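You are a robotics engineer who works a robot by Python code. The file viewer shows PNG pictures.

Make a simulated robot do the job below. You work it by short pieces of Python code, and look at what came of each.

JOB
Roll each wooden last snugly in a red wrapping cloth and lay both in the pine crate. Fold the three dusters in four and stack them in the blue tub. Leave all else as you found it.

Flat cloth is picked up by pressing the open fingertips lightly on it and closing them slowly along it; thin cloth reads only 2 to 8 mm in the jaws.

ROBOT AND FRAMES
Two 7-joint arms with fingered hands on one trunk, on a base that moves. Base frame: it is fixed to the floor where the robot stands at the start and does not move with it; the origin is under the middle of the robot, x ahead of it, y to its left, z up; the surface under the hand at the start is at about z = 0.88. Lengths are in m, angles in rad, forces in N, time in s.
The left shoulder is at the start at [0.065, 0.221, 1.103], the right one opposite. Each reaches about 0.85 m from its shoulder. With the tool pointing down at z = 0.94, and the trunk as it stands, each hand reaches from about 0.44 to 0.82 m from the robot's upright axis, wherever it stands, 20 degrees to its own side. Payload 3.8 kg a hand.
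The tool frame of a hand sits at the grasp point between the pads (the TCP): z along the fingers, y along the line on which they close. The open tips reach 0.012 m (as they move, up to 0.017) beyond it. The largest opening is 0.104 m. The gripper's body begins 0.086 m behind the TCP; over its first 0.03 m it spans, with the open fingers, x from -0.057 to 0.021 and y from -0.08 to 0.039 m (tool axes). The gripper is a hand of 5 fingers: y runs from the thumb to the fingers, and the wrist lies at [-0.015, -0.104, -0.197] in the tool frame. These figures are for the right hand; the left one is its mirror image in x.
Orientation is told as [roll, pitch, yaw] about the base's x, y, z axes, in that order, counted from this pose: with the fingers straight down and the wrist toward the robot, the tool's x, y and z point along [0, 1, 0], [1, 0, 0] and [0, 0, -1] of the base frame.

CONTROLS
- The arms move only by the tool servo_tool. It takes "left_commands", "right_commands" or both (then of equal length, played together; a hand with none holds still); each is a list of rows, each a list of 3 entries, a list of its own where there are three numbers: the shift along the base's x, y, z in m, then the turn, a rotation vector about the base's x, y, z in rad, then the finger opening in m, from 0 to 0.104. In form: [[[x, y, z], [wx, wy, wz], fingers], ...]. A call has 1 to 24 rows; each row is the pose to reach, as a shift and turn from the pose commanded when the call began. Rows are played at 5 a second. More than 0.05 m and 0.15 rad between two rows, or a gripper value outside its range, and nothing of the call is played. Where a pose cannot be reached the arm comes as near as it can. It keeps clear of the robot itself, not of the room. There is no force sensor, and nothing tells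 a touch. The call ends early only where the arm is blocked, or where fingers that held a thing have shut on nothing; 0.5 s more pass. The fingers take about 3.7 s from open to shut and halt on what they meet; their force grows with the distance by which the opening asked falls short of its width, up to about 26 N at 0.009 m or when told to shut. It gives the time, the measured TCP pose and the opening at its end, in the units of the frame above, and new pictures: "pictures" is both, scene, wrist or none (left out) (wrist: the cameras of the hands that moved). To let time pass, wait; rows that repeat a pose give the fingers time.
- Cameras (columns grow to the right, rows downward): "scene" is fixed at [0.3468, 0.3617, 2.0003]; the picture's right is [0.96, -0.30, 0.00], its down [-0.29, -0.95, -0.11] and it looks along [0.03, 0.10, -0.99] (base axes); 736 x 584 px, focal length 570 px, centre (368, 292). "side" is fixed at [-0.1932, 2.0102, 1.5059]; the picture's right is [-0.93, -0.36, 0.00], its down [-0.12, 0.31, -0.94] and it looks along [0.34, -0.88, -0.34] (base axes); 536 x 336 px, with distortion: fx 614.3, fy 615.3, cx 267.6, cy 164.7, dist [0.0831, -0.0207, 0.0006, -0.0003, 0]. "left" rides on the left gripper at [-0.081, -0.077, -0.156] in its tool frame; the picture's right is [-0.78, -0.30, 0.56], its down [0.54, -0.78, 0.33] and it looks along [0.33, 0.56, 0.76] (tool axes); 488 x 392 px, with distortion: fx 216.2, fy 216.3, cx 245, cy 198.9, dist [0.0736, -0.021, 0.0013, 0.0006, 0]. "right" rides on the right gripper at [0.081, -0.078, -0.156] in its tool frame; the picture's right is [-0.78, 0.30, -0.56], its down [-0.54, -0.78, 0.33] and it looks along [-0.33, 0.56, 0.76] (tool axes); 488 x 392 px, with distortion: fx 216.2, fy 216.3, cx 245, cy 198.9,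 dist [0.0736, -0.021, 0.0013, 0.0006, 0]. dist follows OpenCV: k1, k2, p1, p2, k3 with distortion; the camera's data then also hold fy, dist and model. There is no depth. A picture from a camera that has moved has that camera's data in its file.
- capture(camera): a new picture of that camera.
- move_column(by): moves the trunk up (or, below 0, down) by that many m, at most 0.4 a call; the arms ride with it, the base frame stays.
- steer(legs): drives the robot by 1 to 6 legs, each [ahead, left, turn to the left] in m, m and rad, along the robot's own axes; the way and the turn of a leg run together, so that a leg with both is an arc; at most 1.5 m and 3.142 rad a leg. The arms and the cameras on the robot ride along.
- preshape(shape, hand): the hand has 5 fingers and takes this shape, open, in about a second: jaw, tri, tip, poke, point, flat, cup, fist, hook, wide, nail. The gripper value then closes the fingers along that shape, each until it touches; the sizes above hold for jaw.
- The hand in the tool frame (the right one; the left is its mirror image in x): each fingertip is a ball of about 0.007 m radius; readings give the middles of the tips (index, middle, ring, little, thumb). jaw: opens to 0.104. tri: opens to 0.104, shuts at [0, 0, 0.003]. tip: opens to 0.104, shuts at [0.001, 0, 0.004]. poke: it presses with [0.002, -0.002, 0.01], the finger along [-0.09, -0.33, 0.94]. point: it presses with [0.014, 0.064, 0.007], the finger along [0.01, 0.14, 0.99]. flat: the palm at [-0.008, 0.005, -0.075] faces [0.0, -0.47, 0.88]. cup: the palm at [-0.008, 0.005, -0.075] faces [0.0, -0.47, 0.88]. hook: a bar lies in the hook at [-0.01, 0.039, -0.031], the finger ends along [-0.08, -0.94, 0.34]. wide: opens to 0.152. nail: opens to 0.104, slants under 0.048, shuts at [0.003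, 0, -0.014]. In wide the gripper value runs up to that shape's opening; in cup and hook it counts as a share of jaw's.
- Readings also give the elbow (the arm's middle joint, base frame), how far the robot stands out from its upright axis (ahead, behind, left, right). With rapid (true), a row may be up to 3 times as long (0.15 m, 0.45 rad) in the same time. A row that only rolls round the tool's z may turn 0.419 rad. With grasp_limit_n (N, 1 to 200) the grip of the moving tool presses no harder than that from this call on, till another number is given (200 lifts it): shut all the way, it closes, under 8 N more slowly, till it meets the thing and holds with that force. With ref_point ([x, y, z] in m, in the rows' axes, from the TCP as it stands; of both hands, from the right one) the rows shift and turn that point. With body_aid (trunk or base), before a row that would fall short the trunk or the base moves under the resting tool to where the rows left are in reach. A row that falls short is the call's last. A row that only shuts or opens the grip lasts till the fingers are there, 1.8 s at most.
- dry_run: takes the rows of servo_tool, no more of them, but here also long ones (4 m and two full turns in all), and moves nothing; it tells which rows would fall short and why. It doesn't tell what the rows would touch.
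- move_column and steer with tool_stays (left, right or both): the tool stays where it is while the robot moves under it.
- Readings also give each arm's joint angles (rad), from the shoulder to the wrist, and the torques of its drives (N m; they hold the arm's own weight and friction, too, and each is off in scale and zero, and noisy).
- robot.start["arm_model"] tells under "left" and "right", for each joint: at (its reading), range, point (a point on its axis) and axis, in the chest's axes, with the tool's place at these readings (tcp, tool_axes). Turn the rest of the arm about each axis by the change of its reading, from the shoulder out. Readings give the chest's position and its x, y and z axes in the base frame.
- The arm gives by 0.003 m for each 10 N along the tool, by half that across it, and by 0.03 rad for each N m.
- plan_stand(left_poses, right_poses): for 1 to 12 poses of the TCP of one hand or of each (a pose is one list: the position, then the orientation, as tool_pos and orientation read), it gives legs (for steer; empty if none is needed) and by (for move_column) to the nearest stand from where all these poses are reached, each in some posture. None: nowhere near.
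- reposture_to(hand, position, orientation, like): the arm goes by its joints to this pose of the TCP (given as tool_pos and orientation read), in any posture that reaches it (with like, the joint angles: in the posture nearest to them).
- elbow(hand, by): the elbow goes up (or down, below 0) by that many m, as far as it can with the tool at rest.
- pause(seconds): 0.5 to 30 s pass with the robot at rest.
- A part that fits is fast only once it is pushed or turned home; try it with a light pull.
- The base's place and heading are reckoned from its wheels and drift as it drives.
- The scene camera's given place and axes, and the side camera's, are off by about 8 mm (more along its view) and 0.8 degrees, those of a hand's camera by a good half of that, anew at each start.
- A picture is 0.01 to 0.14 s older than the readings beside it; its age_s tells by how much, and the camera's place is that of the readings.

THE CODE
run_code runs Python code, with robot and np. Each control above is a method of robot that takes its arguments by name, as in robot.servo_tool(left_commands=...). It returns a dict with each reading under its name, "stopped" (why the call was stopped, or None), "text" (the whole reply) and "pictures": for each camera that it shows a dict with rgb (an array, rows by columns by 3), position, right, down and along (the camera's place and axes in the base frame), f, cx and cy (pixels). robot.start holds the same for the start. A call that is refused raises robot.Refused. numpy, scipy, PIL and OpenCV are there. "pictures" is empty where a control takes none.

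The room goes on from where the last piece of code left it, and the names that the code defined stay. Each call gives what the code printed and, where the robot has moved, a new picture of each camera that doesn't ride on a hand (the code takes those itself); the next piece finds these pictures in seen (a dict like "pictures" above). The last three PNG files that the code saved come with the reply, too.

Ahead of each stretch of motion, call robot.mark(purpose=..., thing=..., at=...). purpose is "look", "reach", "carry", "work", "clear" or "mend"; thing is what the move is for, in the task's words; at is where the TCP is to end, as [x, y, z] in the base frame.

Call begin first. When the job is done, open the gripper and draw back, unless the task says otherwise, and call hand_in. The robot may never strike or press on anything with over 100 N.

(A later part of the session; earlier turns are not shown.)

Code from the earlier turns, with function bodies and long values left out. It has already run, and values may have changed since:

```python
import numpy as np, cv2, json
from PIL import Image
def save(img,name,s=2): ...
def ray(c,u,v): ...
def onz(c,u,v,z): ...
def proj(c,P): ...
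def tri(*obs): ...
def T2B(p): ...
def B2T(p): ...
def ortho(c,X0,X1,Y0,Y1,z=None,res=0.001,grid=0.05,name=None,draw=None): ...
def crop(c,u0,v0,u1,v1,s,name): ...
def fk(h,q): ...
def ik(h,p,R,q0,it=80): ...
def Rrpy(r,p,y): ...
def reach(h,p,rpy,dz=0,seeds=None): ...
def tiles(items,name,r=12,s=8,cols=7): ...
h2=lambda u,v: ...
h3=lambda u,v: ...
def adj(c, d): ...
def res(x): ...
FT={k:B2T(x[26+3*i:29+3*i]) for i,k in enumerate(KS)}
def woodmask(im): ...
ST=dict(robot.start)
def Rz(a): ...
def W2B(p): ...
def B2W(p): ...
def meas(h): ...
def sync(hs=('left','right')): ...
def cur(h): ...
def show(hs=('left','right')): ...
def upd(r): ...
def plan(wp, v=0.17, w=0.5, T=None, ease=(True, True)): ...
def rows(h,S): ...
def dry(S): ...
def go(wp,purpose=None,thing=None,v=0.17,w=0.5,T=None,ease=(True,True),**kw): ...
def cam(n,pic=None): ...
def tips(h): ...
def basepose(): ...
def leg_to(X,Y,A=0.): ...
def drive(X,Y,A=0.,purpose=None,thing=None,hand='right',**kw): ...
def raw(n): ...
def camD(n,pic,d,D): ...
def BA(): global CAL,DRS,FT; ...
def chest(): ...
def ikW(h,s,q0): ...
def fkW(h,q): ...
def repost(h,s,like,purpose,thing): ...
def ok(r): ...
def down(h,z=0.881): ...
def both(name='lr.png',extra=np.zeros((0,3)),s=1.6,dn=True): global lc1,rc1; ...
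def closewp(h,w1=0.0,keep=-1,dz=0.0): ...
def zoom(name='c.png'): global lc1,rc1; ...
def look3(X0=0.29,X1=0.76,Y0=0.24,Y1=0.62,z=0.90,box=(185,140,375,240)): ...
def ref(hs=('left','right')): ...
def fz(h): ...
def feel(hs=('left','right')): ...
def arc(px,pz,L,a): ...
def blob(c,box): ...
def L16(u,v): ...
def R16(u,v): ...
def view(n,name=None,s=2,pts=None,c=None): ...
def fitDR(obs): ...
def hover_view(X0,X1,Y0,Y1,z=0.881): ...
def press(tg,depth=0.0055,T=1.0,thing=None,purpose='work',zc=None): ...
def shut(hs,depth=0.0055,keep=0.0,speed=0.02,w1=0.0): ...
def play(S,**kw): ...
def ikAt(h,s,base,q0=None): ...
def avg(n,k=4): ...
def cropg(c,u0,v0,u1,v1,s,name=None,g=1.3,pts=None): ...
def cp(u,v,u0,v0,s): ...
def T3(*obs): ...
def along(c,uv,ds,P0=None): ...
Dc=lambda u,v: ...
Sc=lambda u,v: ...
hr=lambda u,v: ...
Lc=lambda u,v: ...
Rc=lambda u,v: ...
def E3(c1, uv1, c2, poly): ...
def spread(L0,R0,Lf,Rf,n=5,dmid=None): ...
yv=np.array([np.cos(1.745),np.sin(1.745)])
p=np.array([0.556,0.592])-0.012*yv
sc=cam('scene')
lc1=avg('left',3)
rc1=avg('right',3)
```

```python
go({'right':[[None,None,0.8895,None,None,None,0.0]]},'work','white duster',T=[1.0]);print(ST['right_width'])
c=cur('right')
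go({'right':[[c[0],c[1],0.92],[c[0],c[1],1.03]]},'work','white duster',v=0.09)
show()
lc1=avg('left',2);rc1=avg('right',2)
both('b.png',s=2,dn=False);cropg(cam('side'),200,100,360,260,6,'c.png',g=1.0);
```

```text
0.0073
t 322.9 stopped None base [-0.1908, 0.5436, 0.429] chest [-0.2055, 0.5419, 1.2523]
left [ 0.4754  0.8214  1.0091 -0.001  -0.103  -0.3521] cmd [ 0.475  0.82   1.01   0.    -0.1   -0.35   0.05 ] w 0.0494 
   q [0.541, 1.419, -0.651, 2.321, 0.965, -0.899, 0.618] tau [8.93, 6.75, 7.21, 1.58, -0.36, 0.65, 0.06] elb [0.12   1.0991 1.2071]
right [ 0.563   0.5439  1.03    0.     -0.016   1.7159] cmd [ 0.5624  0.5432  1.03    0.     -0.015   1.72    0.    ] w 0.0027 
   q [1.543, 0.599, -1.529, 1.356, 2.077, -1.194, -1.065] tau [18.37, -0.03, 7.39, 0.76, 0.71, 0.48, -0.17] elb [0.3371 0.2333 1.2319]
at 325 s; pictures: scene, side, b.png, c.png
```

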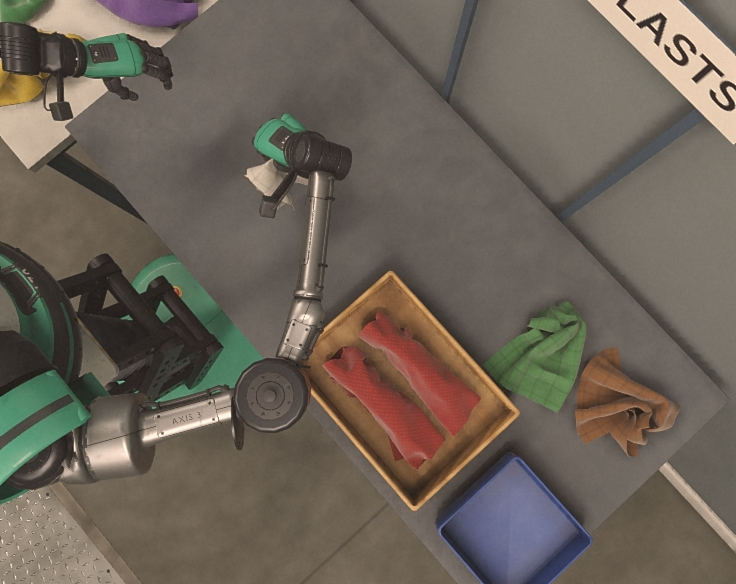

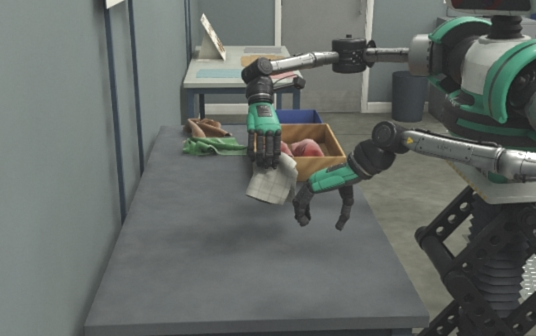

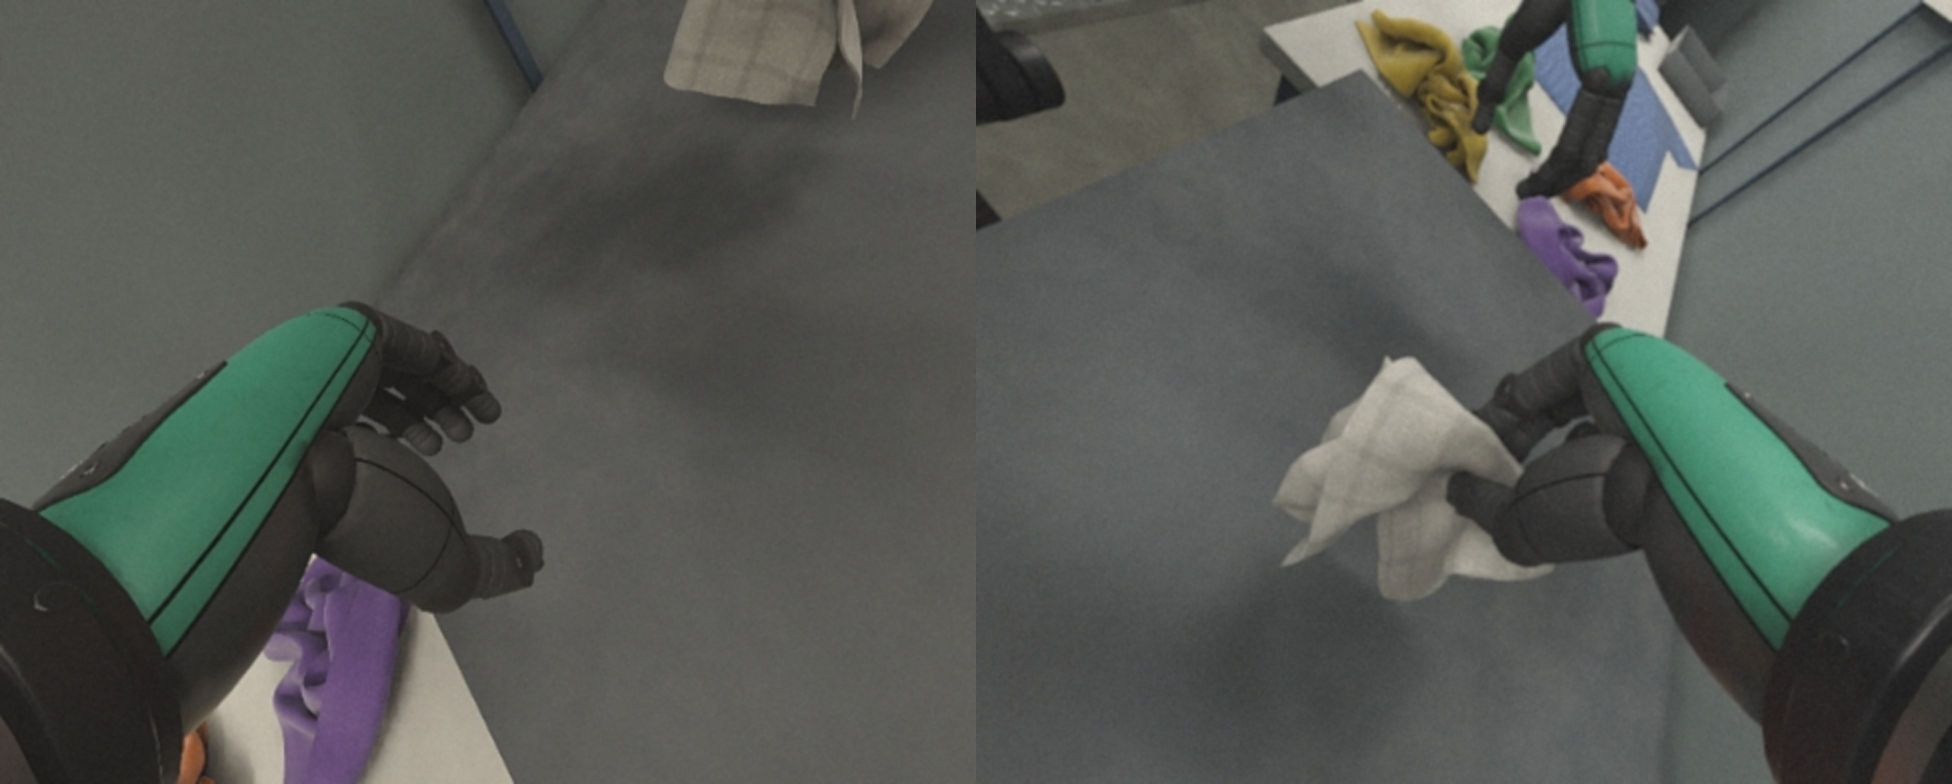

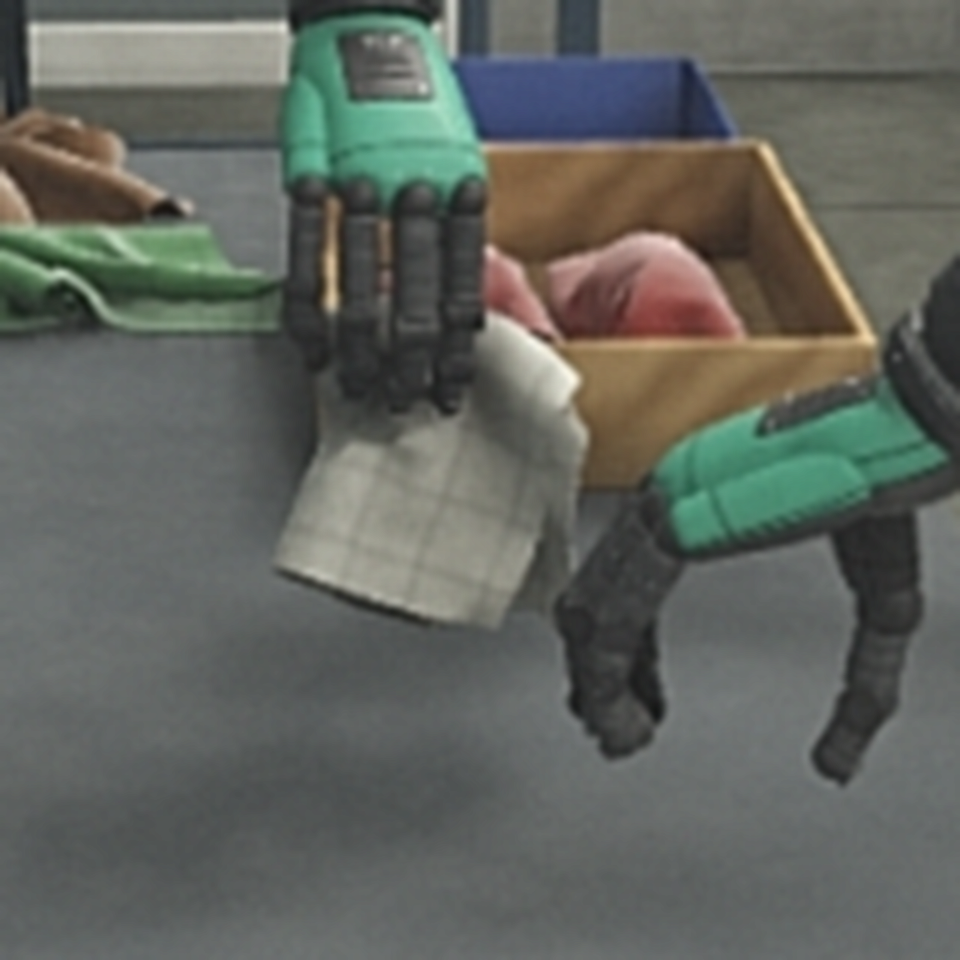

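```python
sd=avg('side',2);sc=avg('scene',2)
cropg(sd,60,290,460,336,4,'c.png',g=1.8)
def onY(c,uv,Y):
    A=along(c,uv,[0,1]);t=(Y-A[0,1])/(A[1,1]-A[0,1]);return A[0]+t*(A[1]-A[0])
for u in (393,411,428): print(onY(sd,(u,331),0.92))
ortho(sc,-0.3,0.5,0.1,1.1,z=0.25,res=0.001,name='a.png')
ortho(sc,0.28,0.62,-0.40,-0.04,z=0.936,res=0.0004,name='b.png');print(basepose())
```

```text
[0.3553 0.92   0.8195]
[0.3207 0.92   0.8188]
[0.2881 0.92   0.8181]
[0.0501 0.5869 0.0109]
at 325 s; pictures: c.png, a.png, b.png
```

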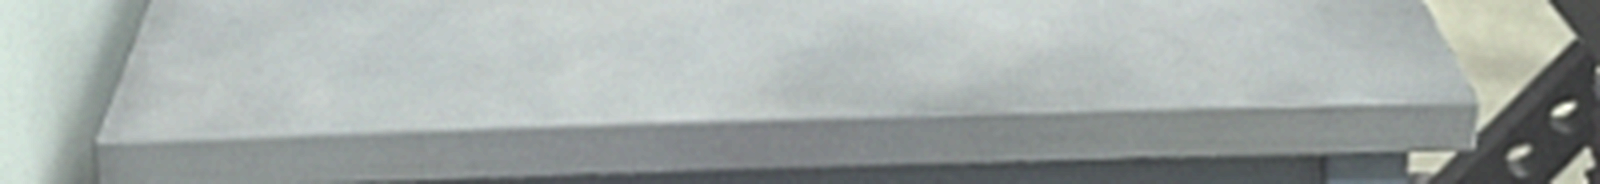

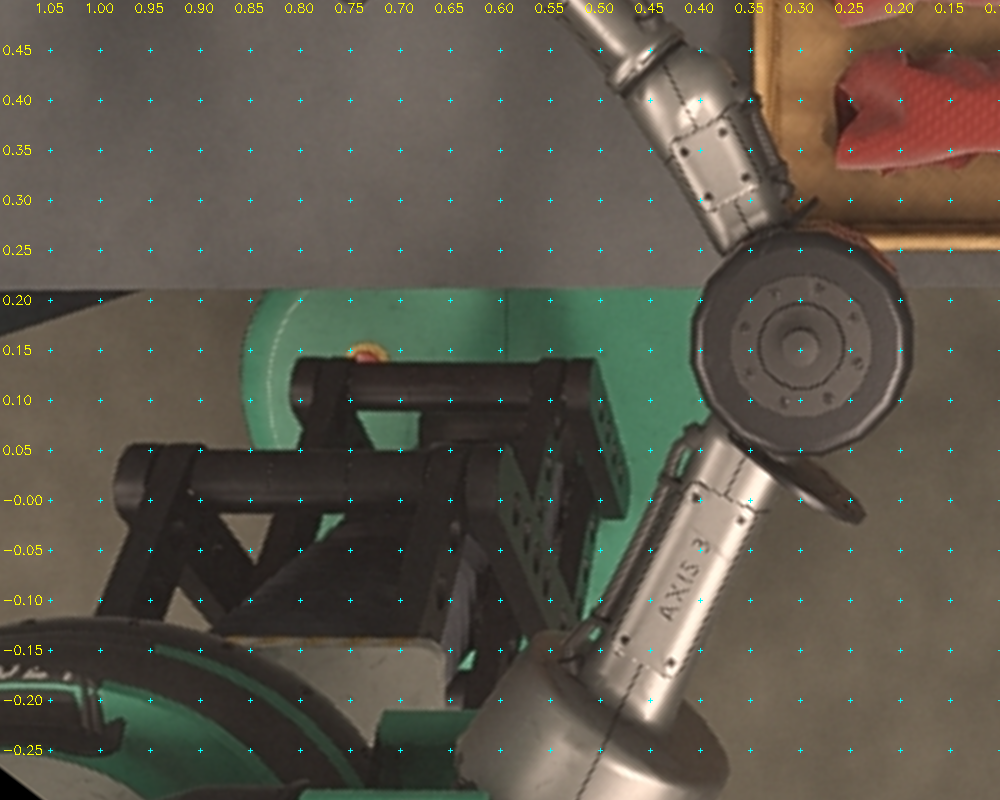

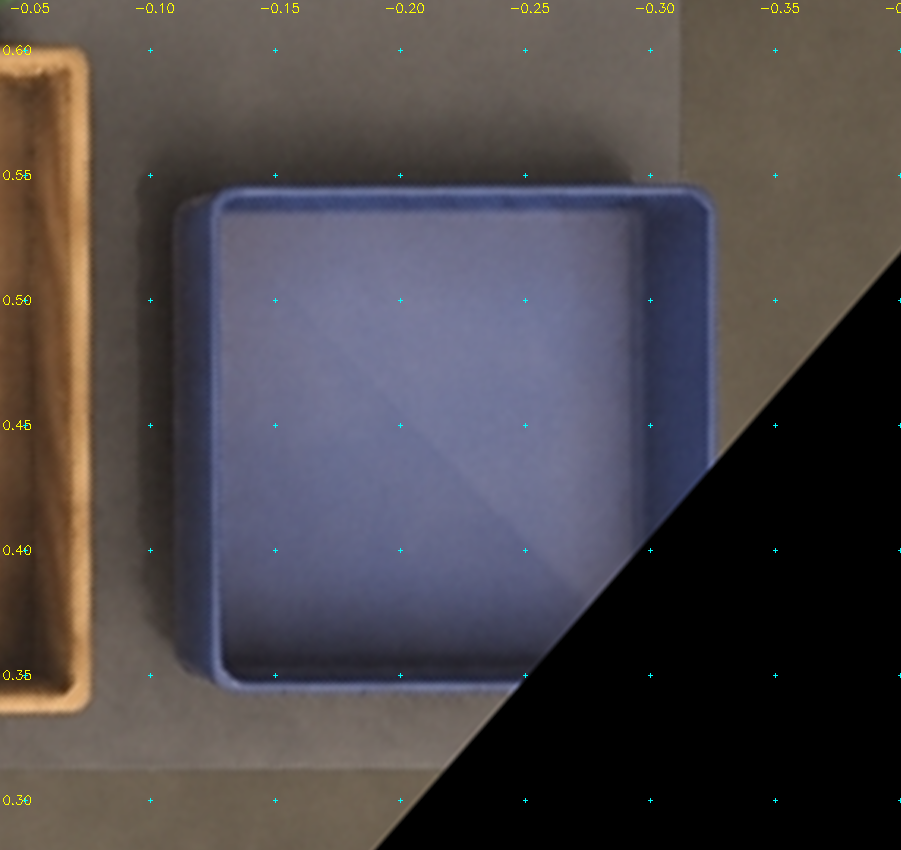

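```python
b=basepose()
S=plan({'right':[[0.47,b[1]-0.14,1.06,0,0.12,0.9],[b[0]+0.31,b[1]-0.215,1.075,0,0.35,0.0]],'left':[[0.50,b[1]+0.21,1.03,0,-0.05,-0.3],[0.56,b[1]+0.17,1.05,0,0,-0.25]]},v=0.15,w=0.6)
r=dry(S)
if 'every row' in r['text']:
    robot.mark(purpose='carry',thing='white duster',at=W2B([0.45,-0.225,0.9]).tolist());play(S)
    drive(0.05,0.0,0,'carry','white duster')
show();both('b.png',np.array([FT[k] for k in ('Cfl','Cfr','Cnl','Cnr','G','Tfl')]),s=2,dn=False);cropg(cam('side'),200,20,400,200,5,'c.png',g=1.0);
```

```text
DRY 16 every row is in reach
left fingertips at the last pose, as now bent (base frame): [[0.239, 0.907, 1.046], [0.236, 0.923, 1.046], [0.234, 0.94, 1.05], [0.233, 0.955, 1.062], [0.173, 0.902, 1.047]]
right fingertips at the last pose, as now bent (base frame): [[0.186, 0.484, 1.066], [0.191, 0.467, 1.067], [0.193, 0.449, 1.073], [0.205, 0.438, 1.084], [0.175, 0.474, 1.075]]
leg [-0.003304550736053241, -0.5868908748836076, -0.010922106447056384] None [0.0505 0.0175 0.0069]
t 332.5 stopped None base [0.0407, 0.0234, 0.425] chest [0.0254, 0.0187, 1.2566]
left [ 0.5608  0.1843  1.0493 -0.007  -0.002  -0.2581] cmd [ 0.5608  0.1843  1.0493 -0.007  -0.002  -0.2581  0.05  ] w 0.0494 
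   q [0.915, 0.841, -0.768, 1.977, 0.871, -1.405, 0.583] tau [13.23, 3.01, 7.37, 2.67, -0.3, 0.72, 0.04] elb [0.245  0.4448 1.1359]
right [ 0.3588 -0.2007  1.0749  0.      0.351  -0.0061] cmd [ 0.3588 -0.2007  1.0749  0.      0.351  -0.0061  0.    ] w 0.0024 
   q [1.819, 1.442, -1.613, 2.492, 1.456, -1.503, 1.066] tau [8.74, -1.93, 5.32, -0.55, -0.41, 0.29, -0.04] elb [ 0.1435 -0.4881  1.2671]
at 333 s; pictures: scene, side, b.png, c.png
```

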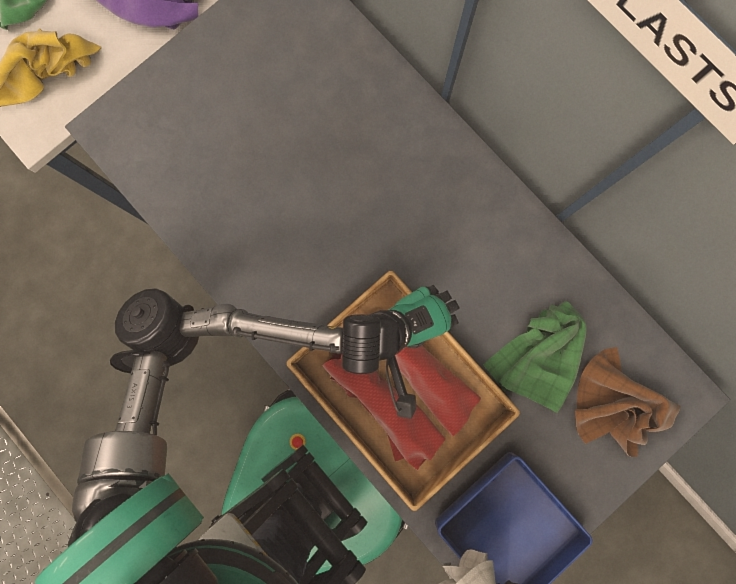

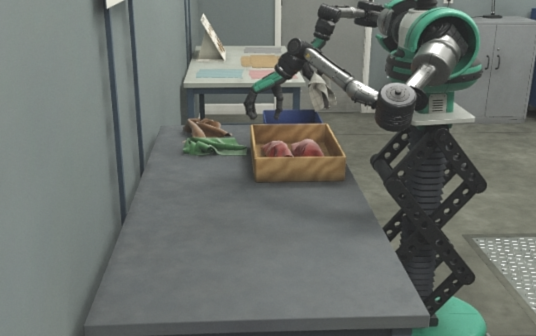

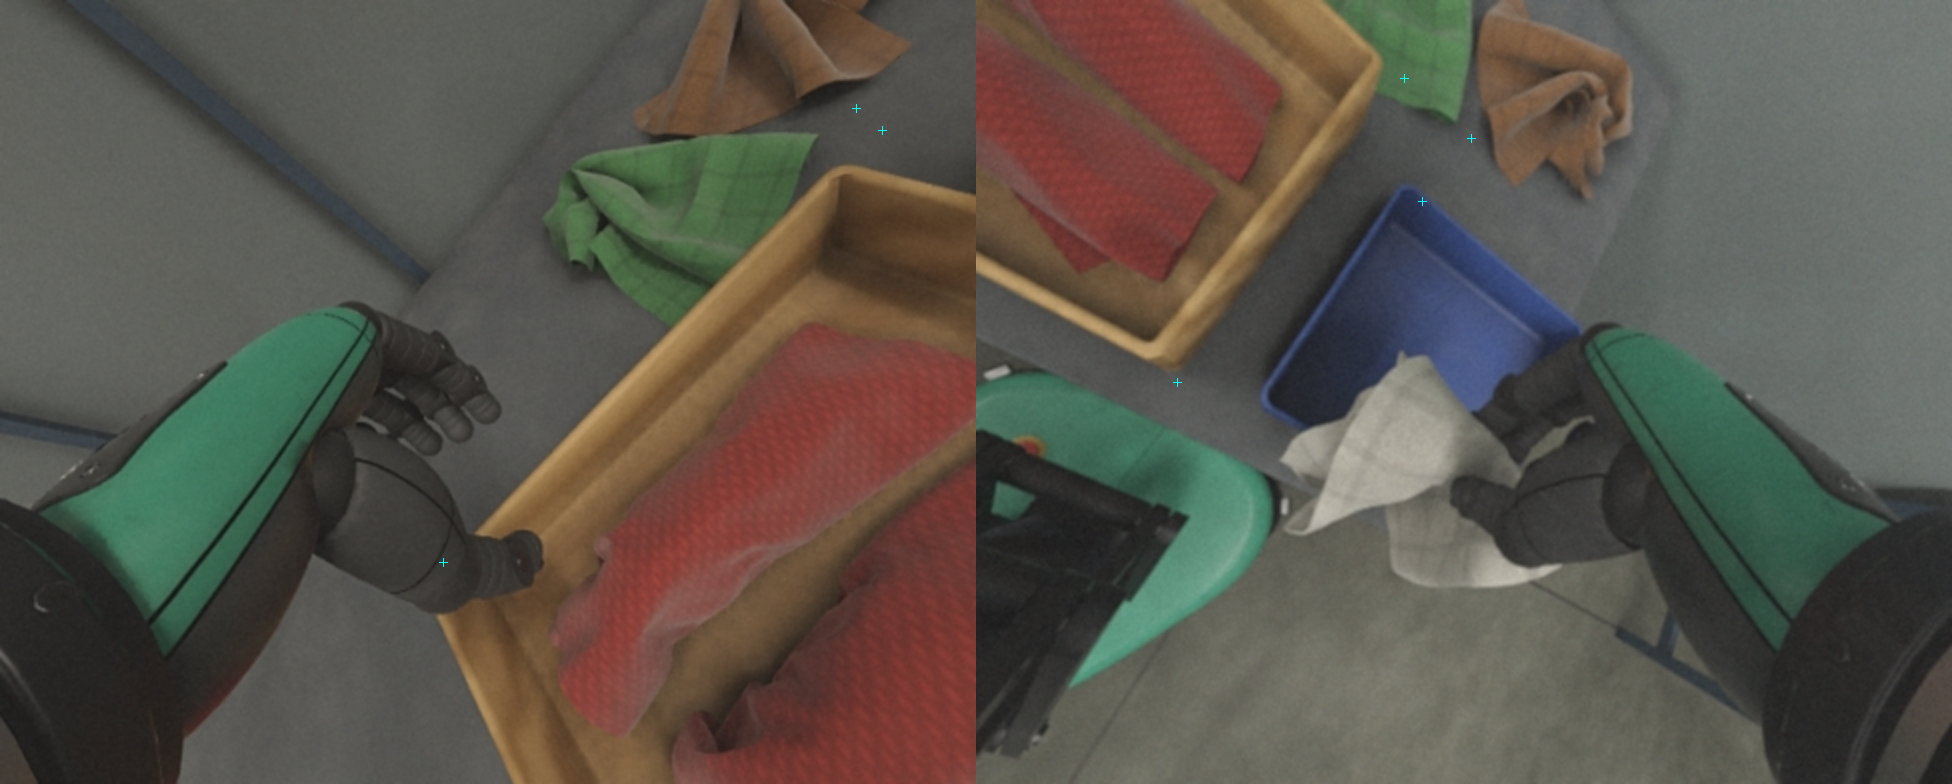

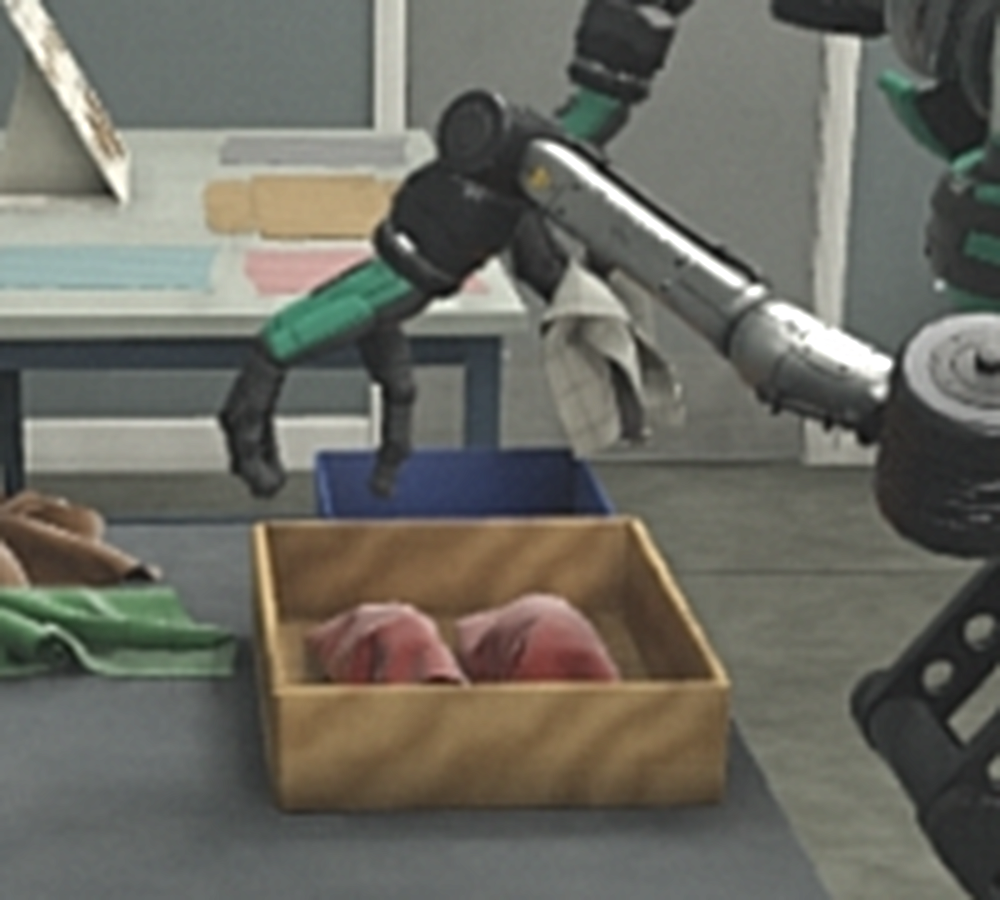

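```python
pl,pr=raw('left'),raw('right')
fitDR([('left',pl,h2(848,167),FT['Cfr']),('right',pr,hr(1381,64),FT['Cfr']),('right',pr,hr(1161,361),FT['Cnr']),('left',pl,h2(818,135),FT['G']),('right',pr,hr(1455,121),FT['G']),('right',pr,hr(1407,186),FT['Tfl'])])
sync();print(cur('right'),cur('left'))
TUB=np.array([[0.544,-0.126,0.936],[0.346,-0.126,0.936],[0.346,-0.325,0.936],[0.544,-0.325,0.936]])
both('b.png',np.r_[TUB,np.array([FT[k] for k in ('Cfl','Cfr','Cnl','Cnr','G')])],s=2,dn=False)
Yt=-0.228
wpT={'right':[[0.325,Yt,1.03,0,0.45,0],[0.325,Yt,0.985,0,0.5,0],[0.36,Yt,0.965,0,0.55,0],[0.40,Yt,0.945,0,0.55,0],[0.435,Yt,0.922,0,0.52,0],[0.452,Yt,0.905,0,0.5,0]]}
r=dry(plan(wpT,v=0.09))
```

```text
DR [ 0.0039  0.0103 -0.0212] res [-1.  -3.3  0.8 -5.  -2.   3.   3.6 -1.2  0.4 -1.2 -0.9 -2.   0.  -0.2 -3.5] base [ 0.0507  0.0139 -0.0212]
[ 0.3528 -0.2129  1.0749  0.      0.351  -0.0342  0.    ] [ 0.5656  0.1662  1.0493 -0.007  -0.002  -0.2862  0.05  ]
DRY 14 every row is in reach
right fingertips at the last pose, as now bent (base frame): [[0.511, -0.014, 0.895], [0.518, -0.03, 0.896], [0.522, -0.048, 0.902], [0.535, -0.058, 0.913], [0.505, -0.026, 0.906]]
at 333 s; pictures: scene, side, b.png
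```

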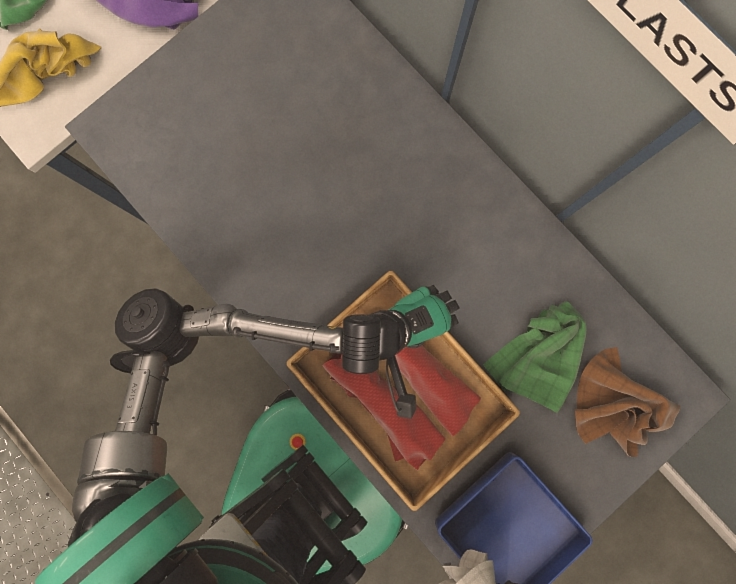

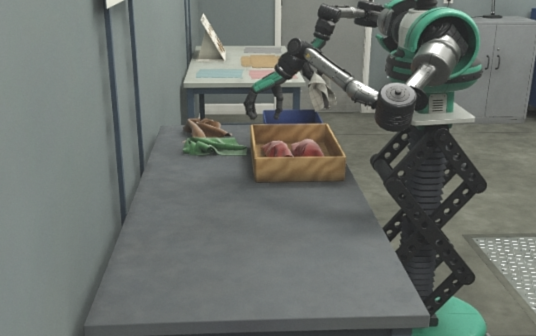

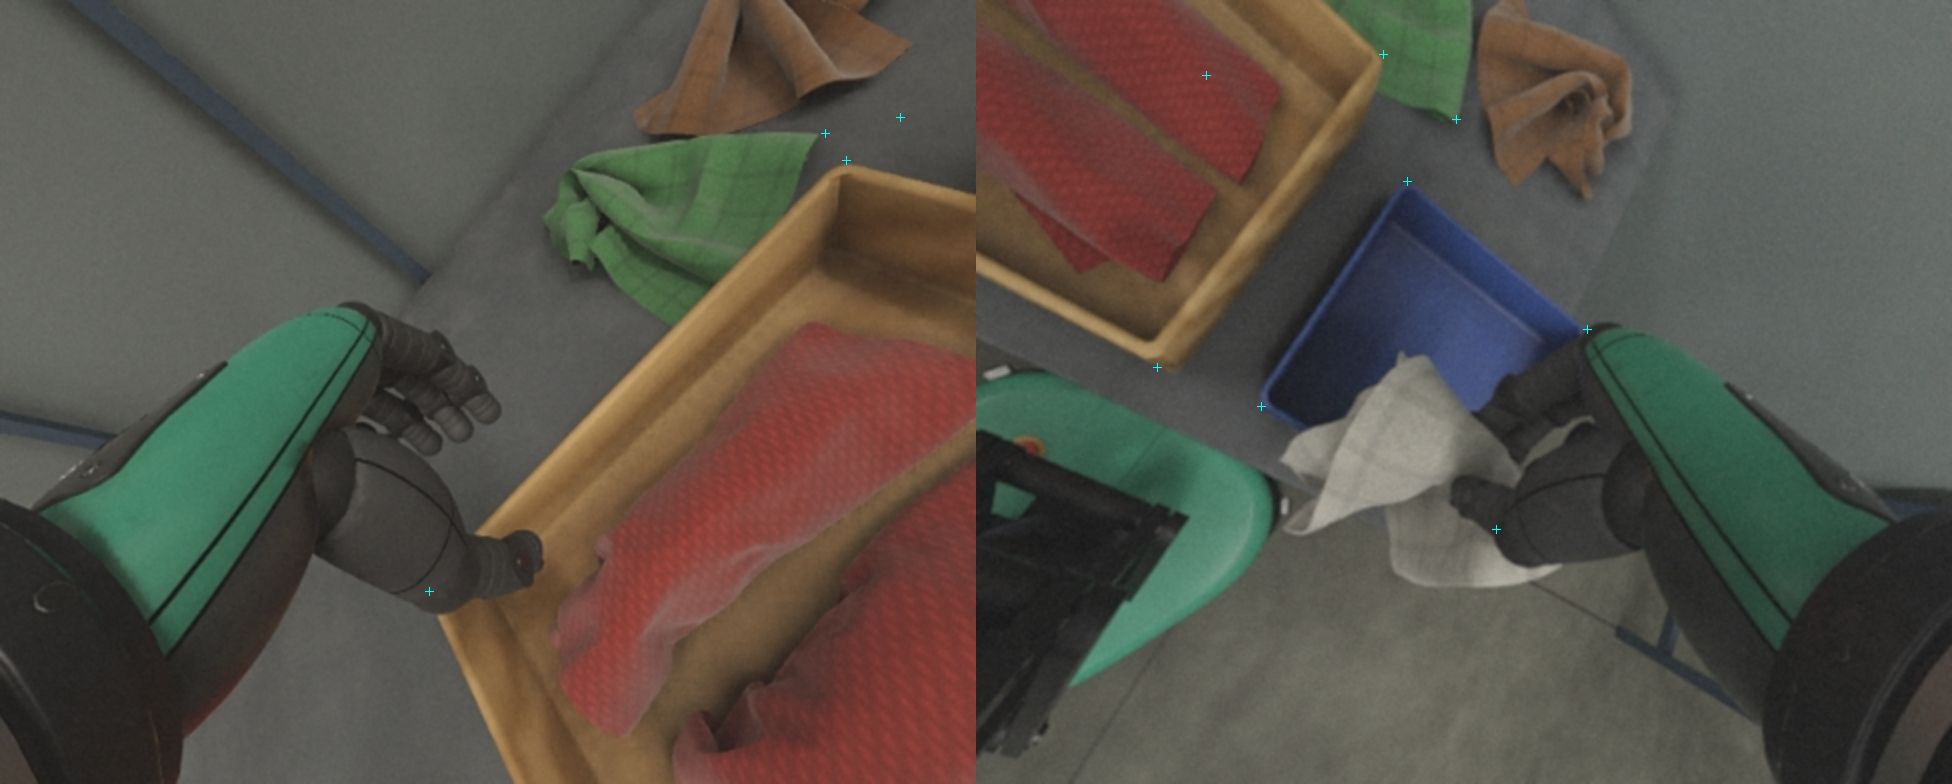

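```python
wpT={'right':[[0.322,Yt,1.035,0,0.48,0],[0.318,Yt,0.985,0,0.55,0],[0.355,Yt,0.966,0,0.58,0],[0.395,Yt,0.95,0,0.58,0],[0.425,Yt,0.932,0,0.55,0]]}
go(wpT,'carry','white duster',v=0.09)
show();rc1=avg('right',2);cropg(rc1,90,100,380,392,4,'b.png');cropg(cam('side'),240,50,350,150,8,'c.png',g=1.0);cropg(cam('scene'),420,440,610,584,5,'a.png',g=1.2);
```

```text
t 336.5 stopped None base [0.0408, 0.0231, 0.425] chest [0.0256, 0.0169, 1.2576]
left [ 0.5654  0.1644  1.0496 -0.005   0.     -0.2852] cmd [ 0.5656  0.1662  1.0493 -0.007  -0.002  -0.2862  0.05  ] w 0.0494 
   q [0.913, 0.841, -0.77, 1.976, 0.869, -1.403, 0.583] tau [13.81, 2.63, 7.05, 2.93, -0.39, 0.57, 0.03] elb [0.2568 0.4348 1.1361]
right [ 0.4256 -0.2297  0.9319 -0.002   0.55    0.0008] cmd [ 0.425 -0.228  0.932  0.     0.55  -0.     0.   ] w 0.0024 
   q [1.543, 1.147, -1.791, 2.002, 1.344, -1.264, 0.874] tau [12.78, 0.42, 6.15, 1.51, -0.24, 0.2, -0.09] elb [ 0.21   -0.4651  1.239 ]
at 337 s; pictures: scene, side, b.png, c.png, a.png
```

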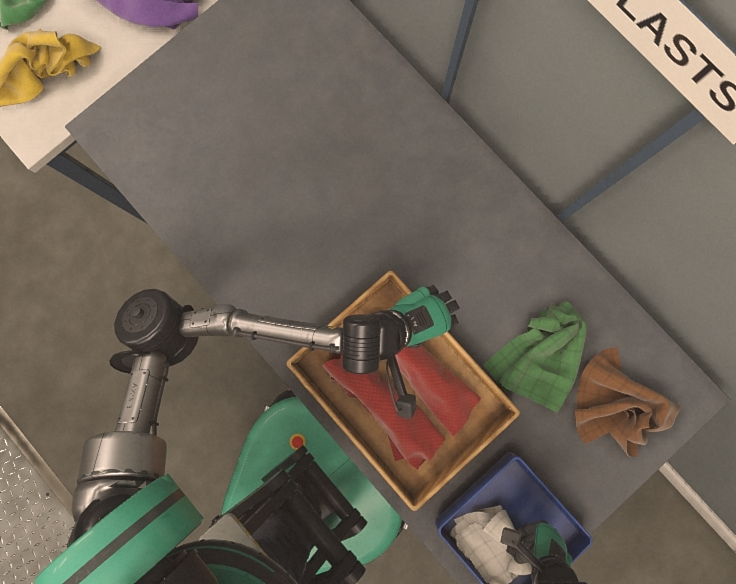

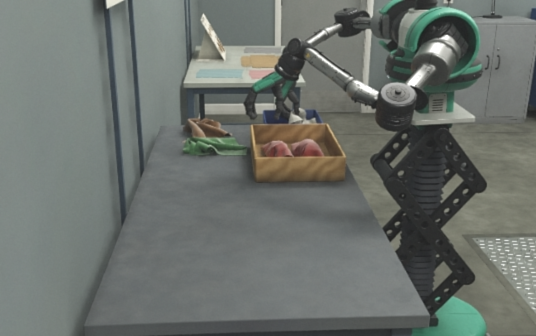

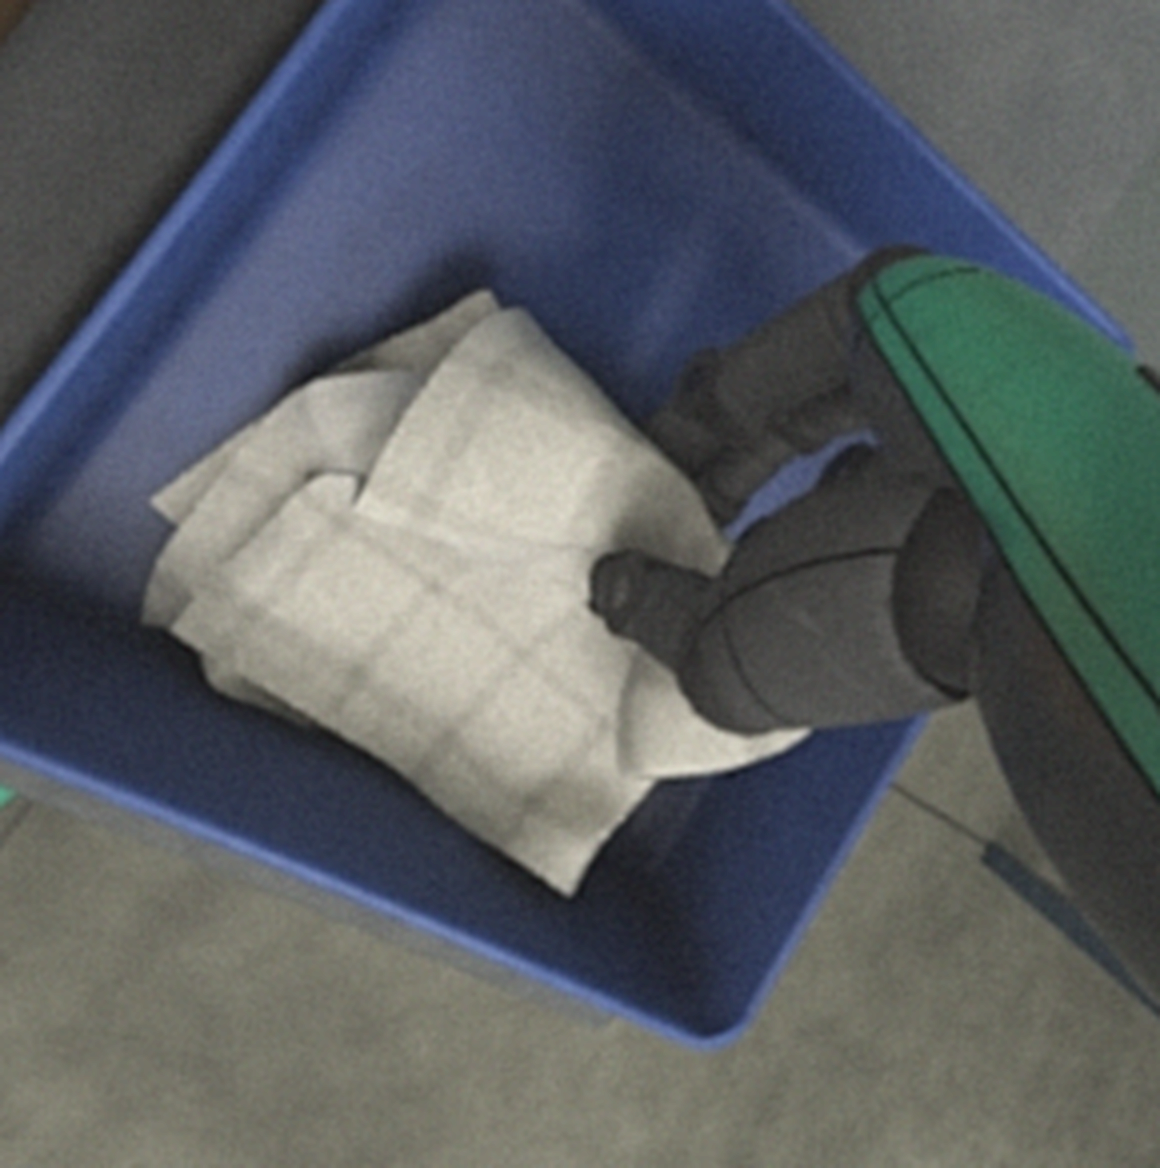

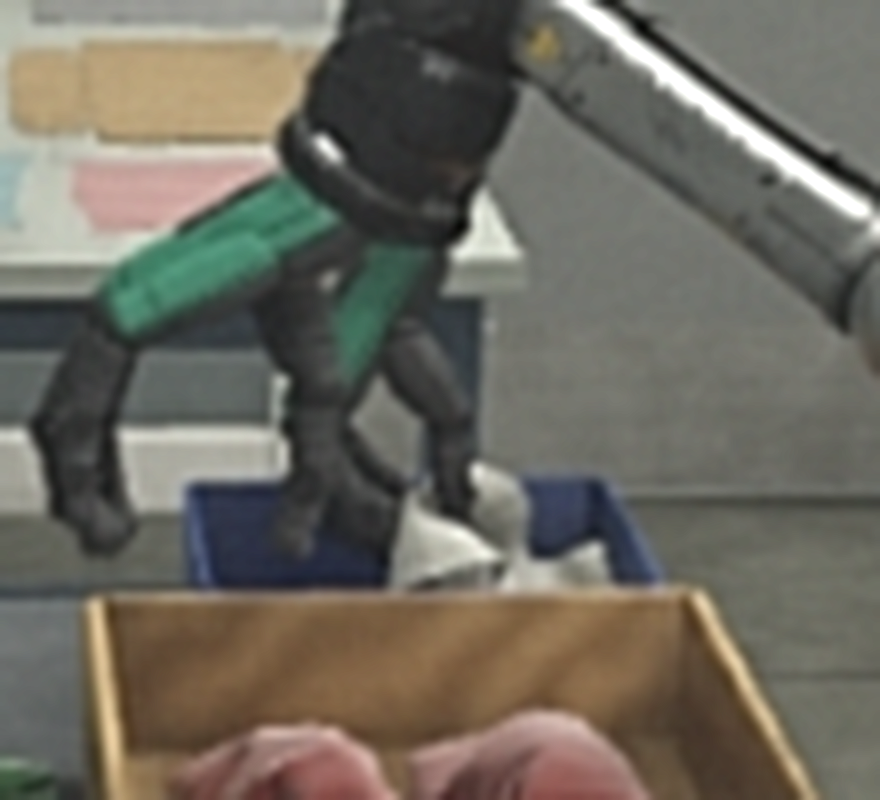

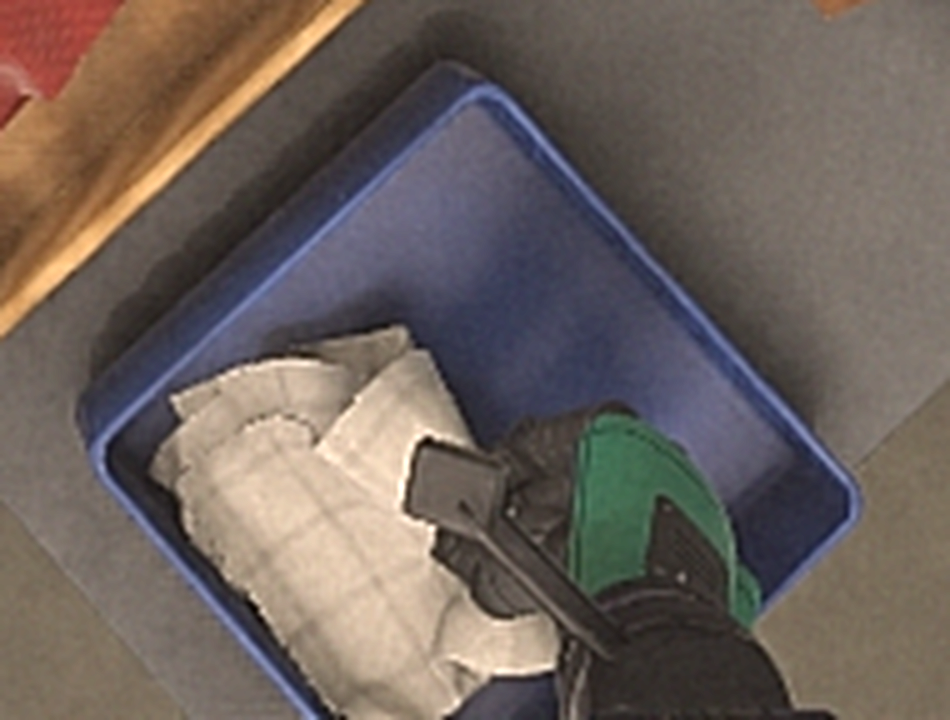

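```python
go({'right':[[0.441,Yt,0.916,0,0.55,0],[0.451,Yt,0.903,0,0.52,0]]},'carry','white duster',v=0.05)
go({'right':[[0.456,Yt,0.903,0,0.45,0,0.012],[0.472,Yt,0.903,0,0.14,0,0.044]]},'clear','white duster',T=[0.6,1.2])
show();rc1=avg('right',2);cropg(rc1,90,100,380,392,4,'b.png');cropg(cam('side'),240,50,350,150,8,'c.png',g=1.0);cropg(cam('scene'),420,440,610,584,5,'a.png',g=1.2);
```

```text
t 340.0 stopped None base [0.0408, 0.0231, 0.425] chest [0.0259, 0.0171, 1.2562]
left [ 0.5654  0.1645  1.0496 -0.005   0.     -0.2852] cmd [ 0.5656  0.1662  1.0493 -0.007  -0.002  -0.2862  0.05  ] w 0.0494 
   q [0.915, 0.841, -0.768, 1.977, 0.871, -1.407, 0.583] tau [13.53, 2.75, 6.99, 2.58, -0.39, 0.62, 0.09] elb [0.2573 0.4356 1.1349]
right [ 0.4717 -0.2298  0.9027  0.003   0.138   0.0038] cmd [ 0.472 -0.228  0.903  0.     0.14  -0.     0.044] w 0.0421 
   q [1.478, 1.222, -1.869, 2.117, 0.808, -0.969, 1.154] tau [11.49, 1.11, 6.45, 1.57, -0.53, 0.46, -0.18] elb [ 0.1887 -0.4749  1.2291]
at 340 s; pictures: scene, side, b.png, c.png, a.png
```

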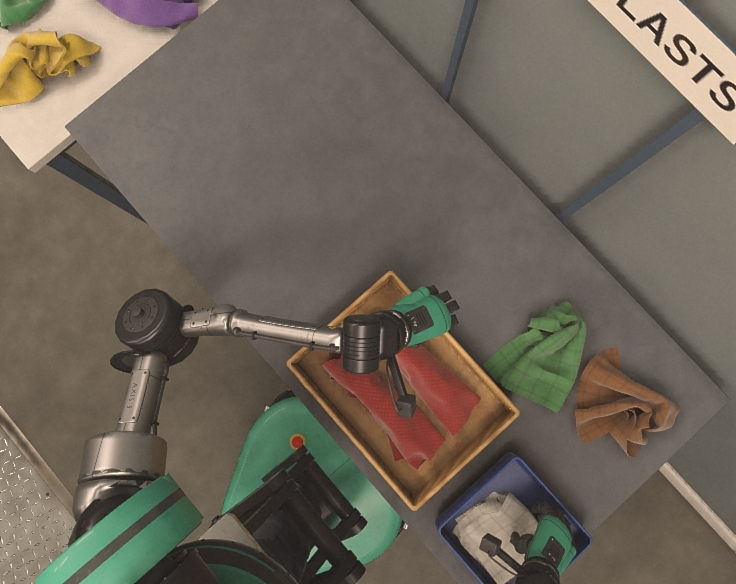

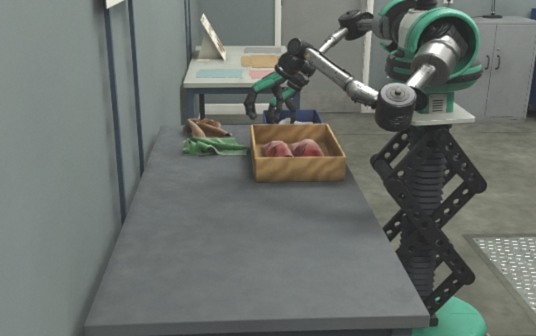

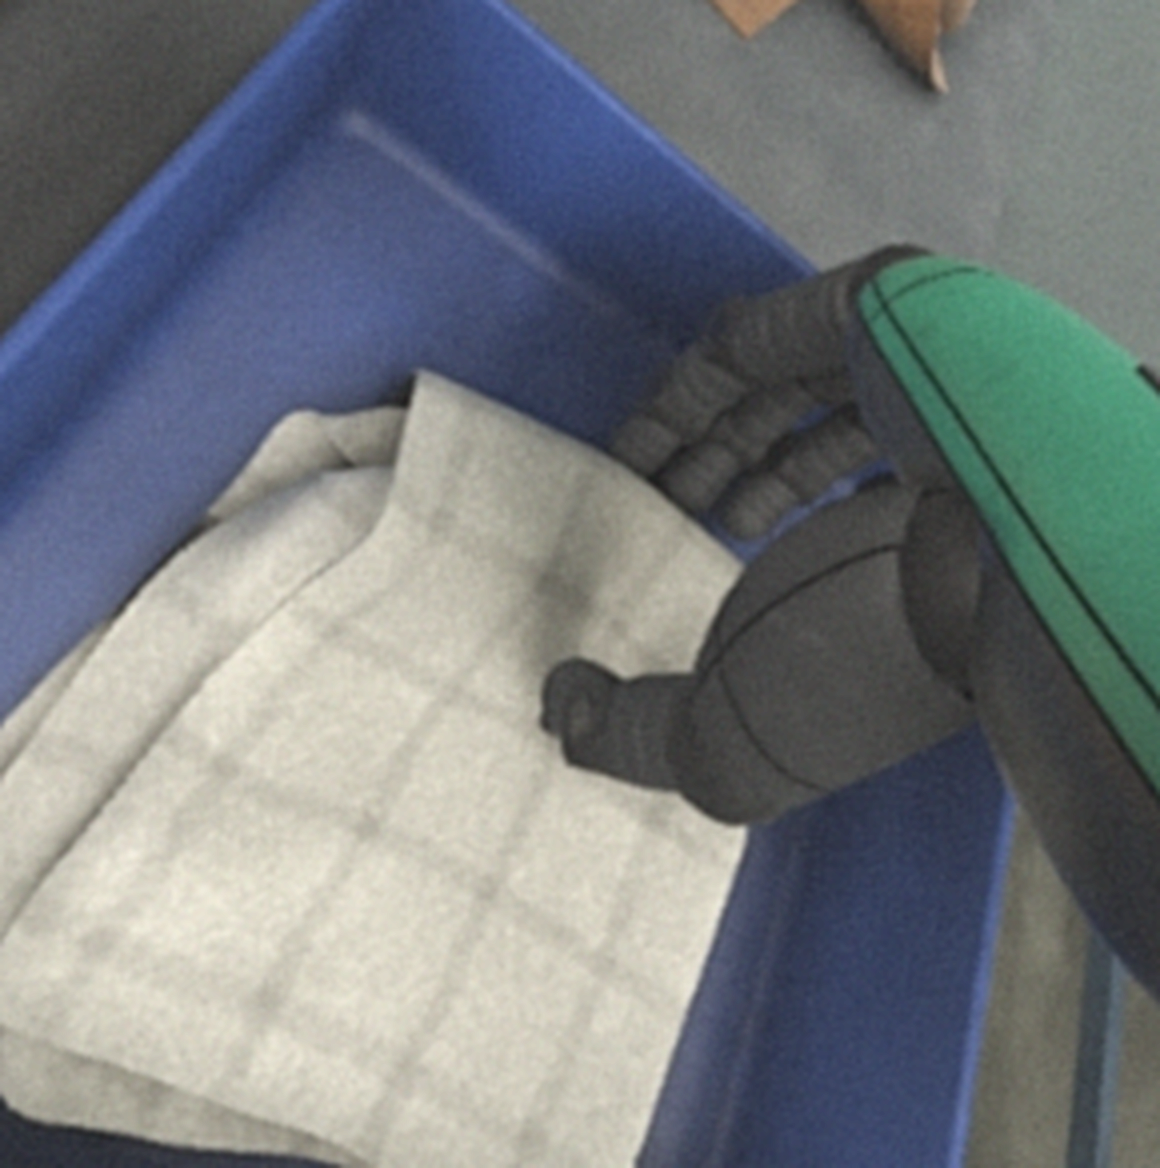

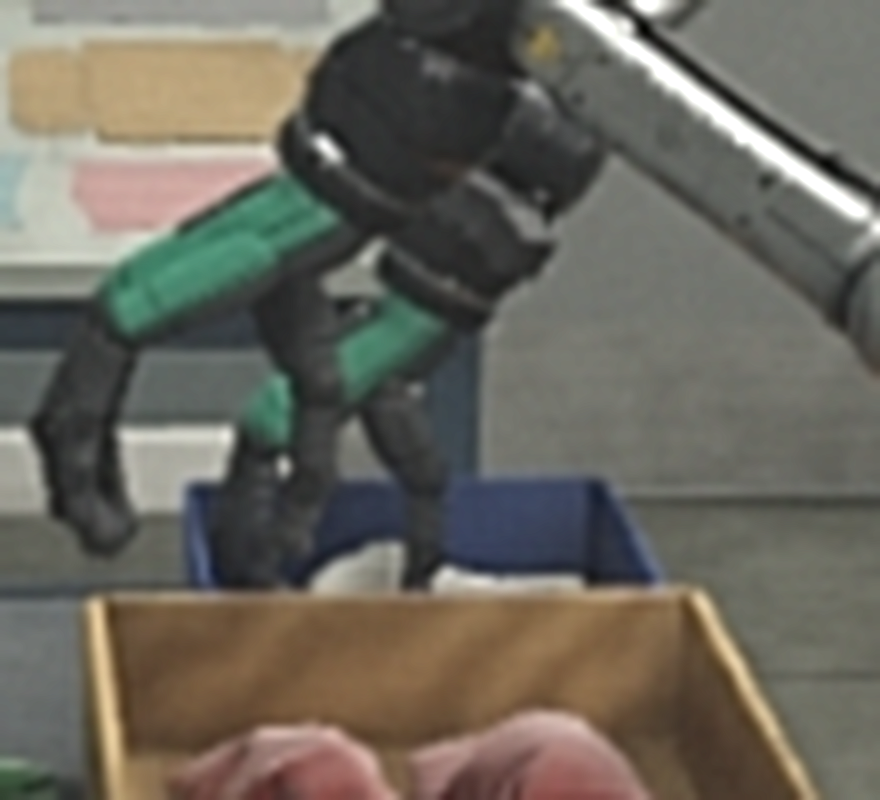

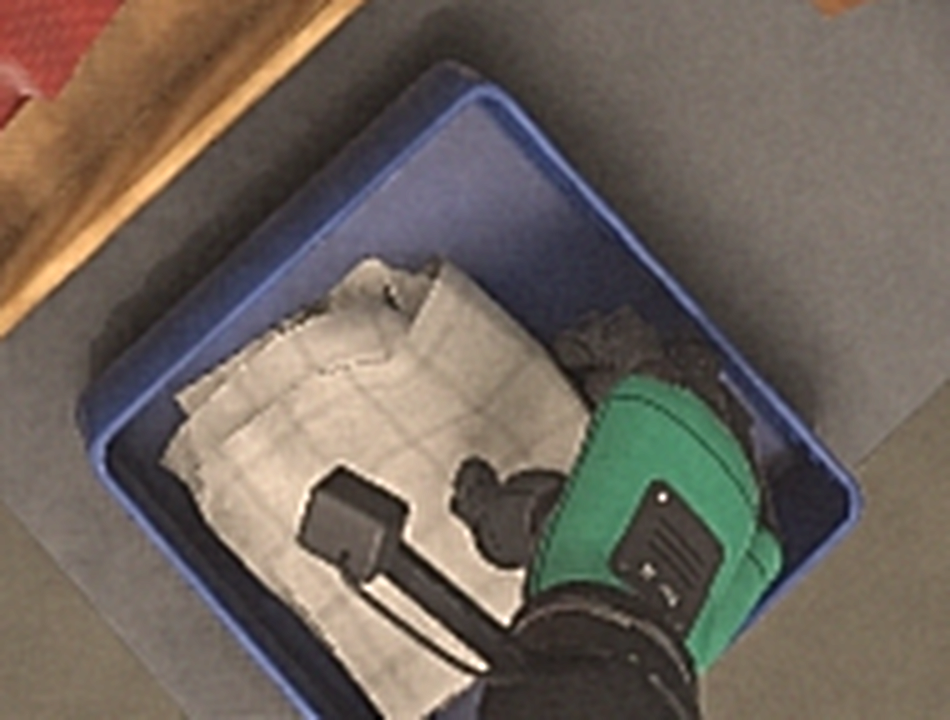

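```python
go({'right':[[0.476,Yt,0.93,0,0.12,0,0.048],[0.48,Yt,0.995,0,0.1,0.05,0.056]]},'clear','white duster',v=0.1)
rc1=avg('right',3);sc=avg('scene',3);lc1=avg('left',3)
cropg(rc1,60,100,350,392,4,'b.png',g=1.1);cropg(sc,420,440,610,584,5,'a.png',g=1.2);
Image.fromarray(np.hstack([ortho(c,0.32,0.57,-0.35,-0.10,z=0.895,res=0.0004) for c in (rc1,sc)])).save('c.png')
```

```text
at 341 s; pictures: scene, side, b.png, a.png, c.png
```

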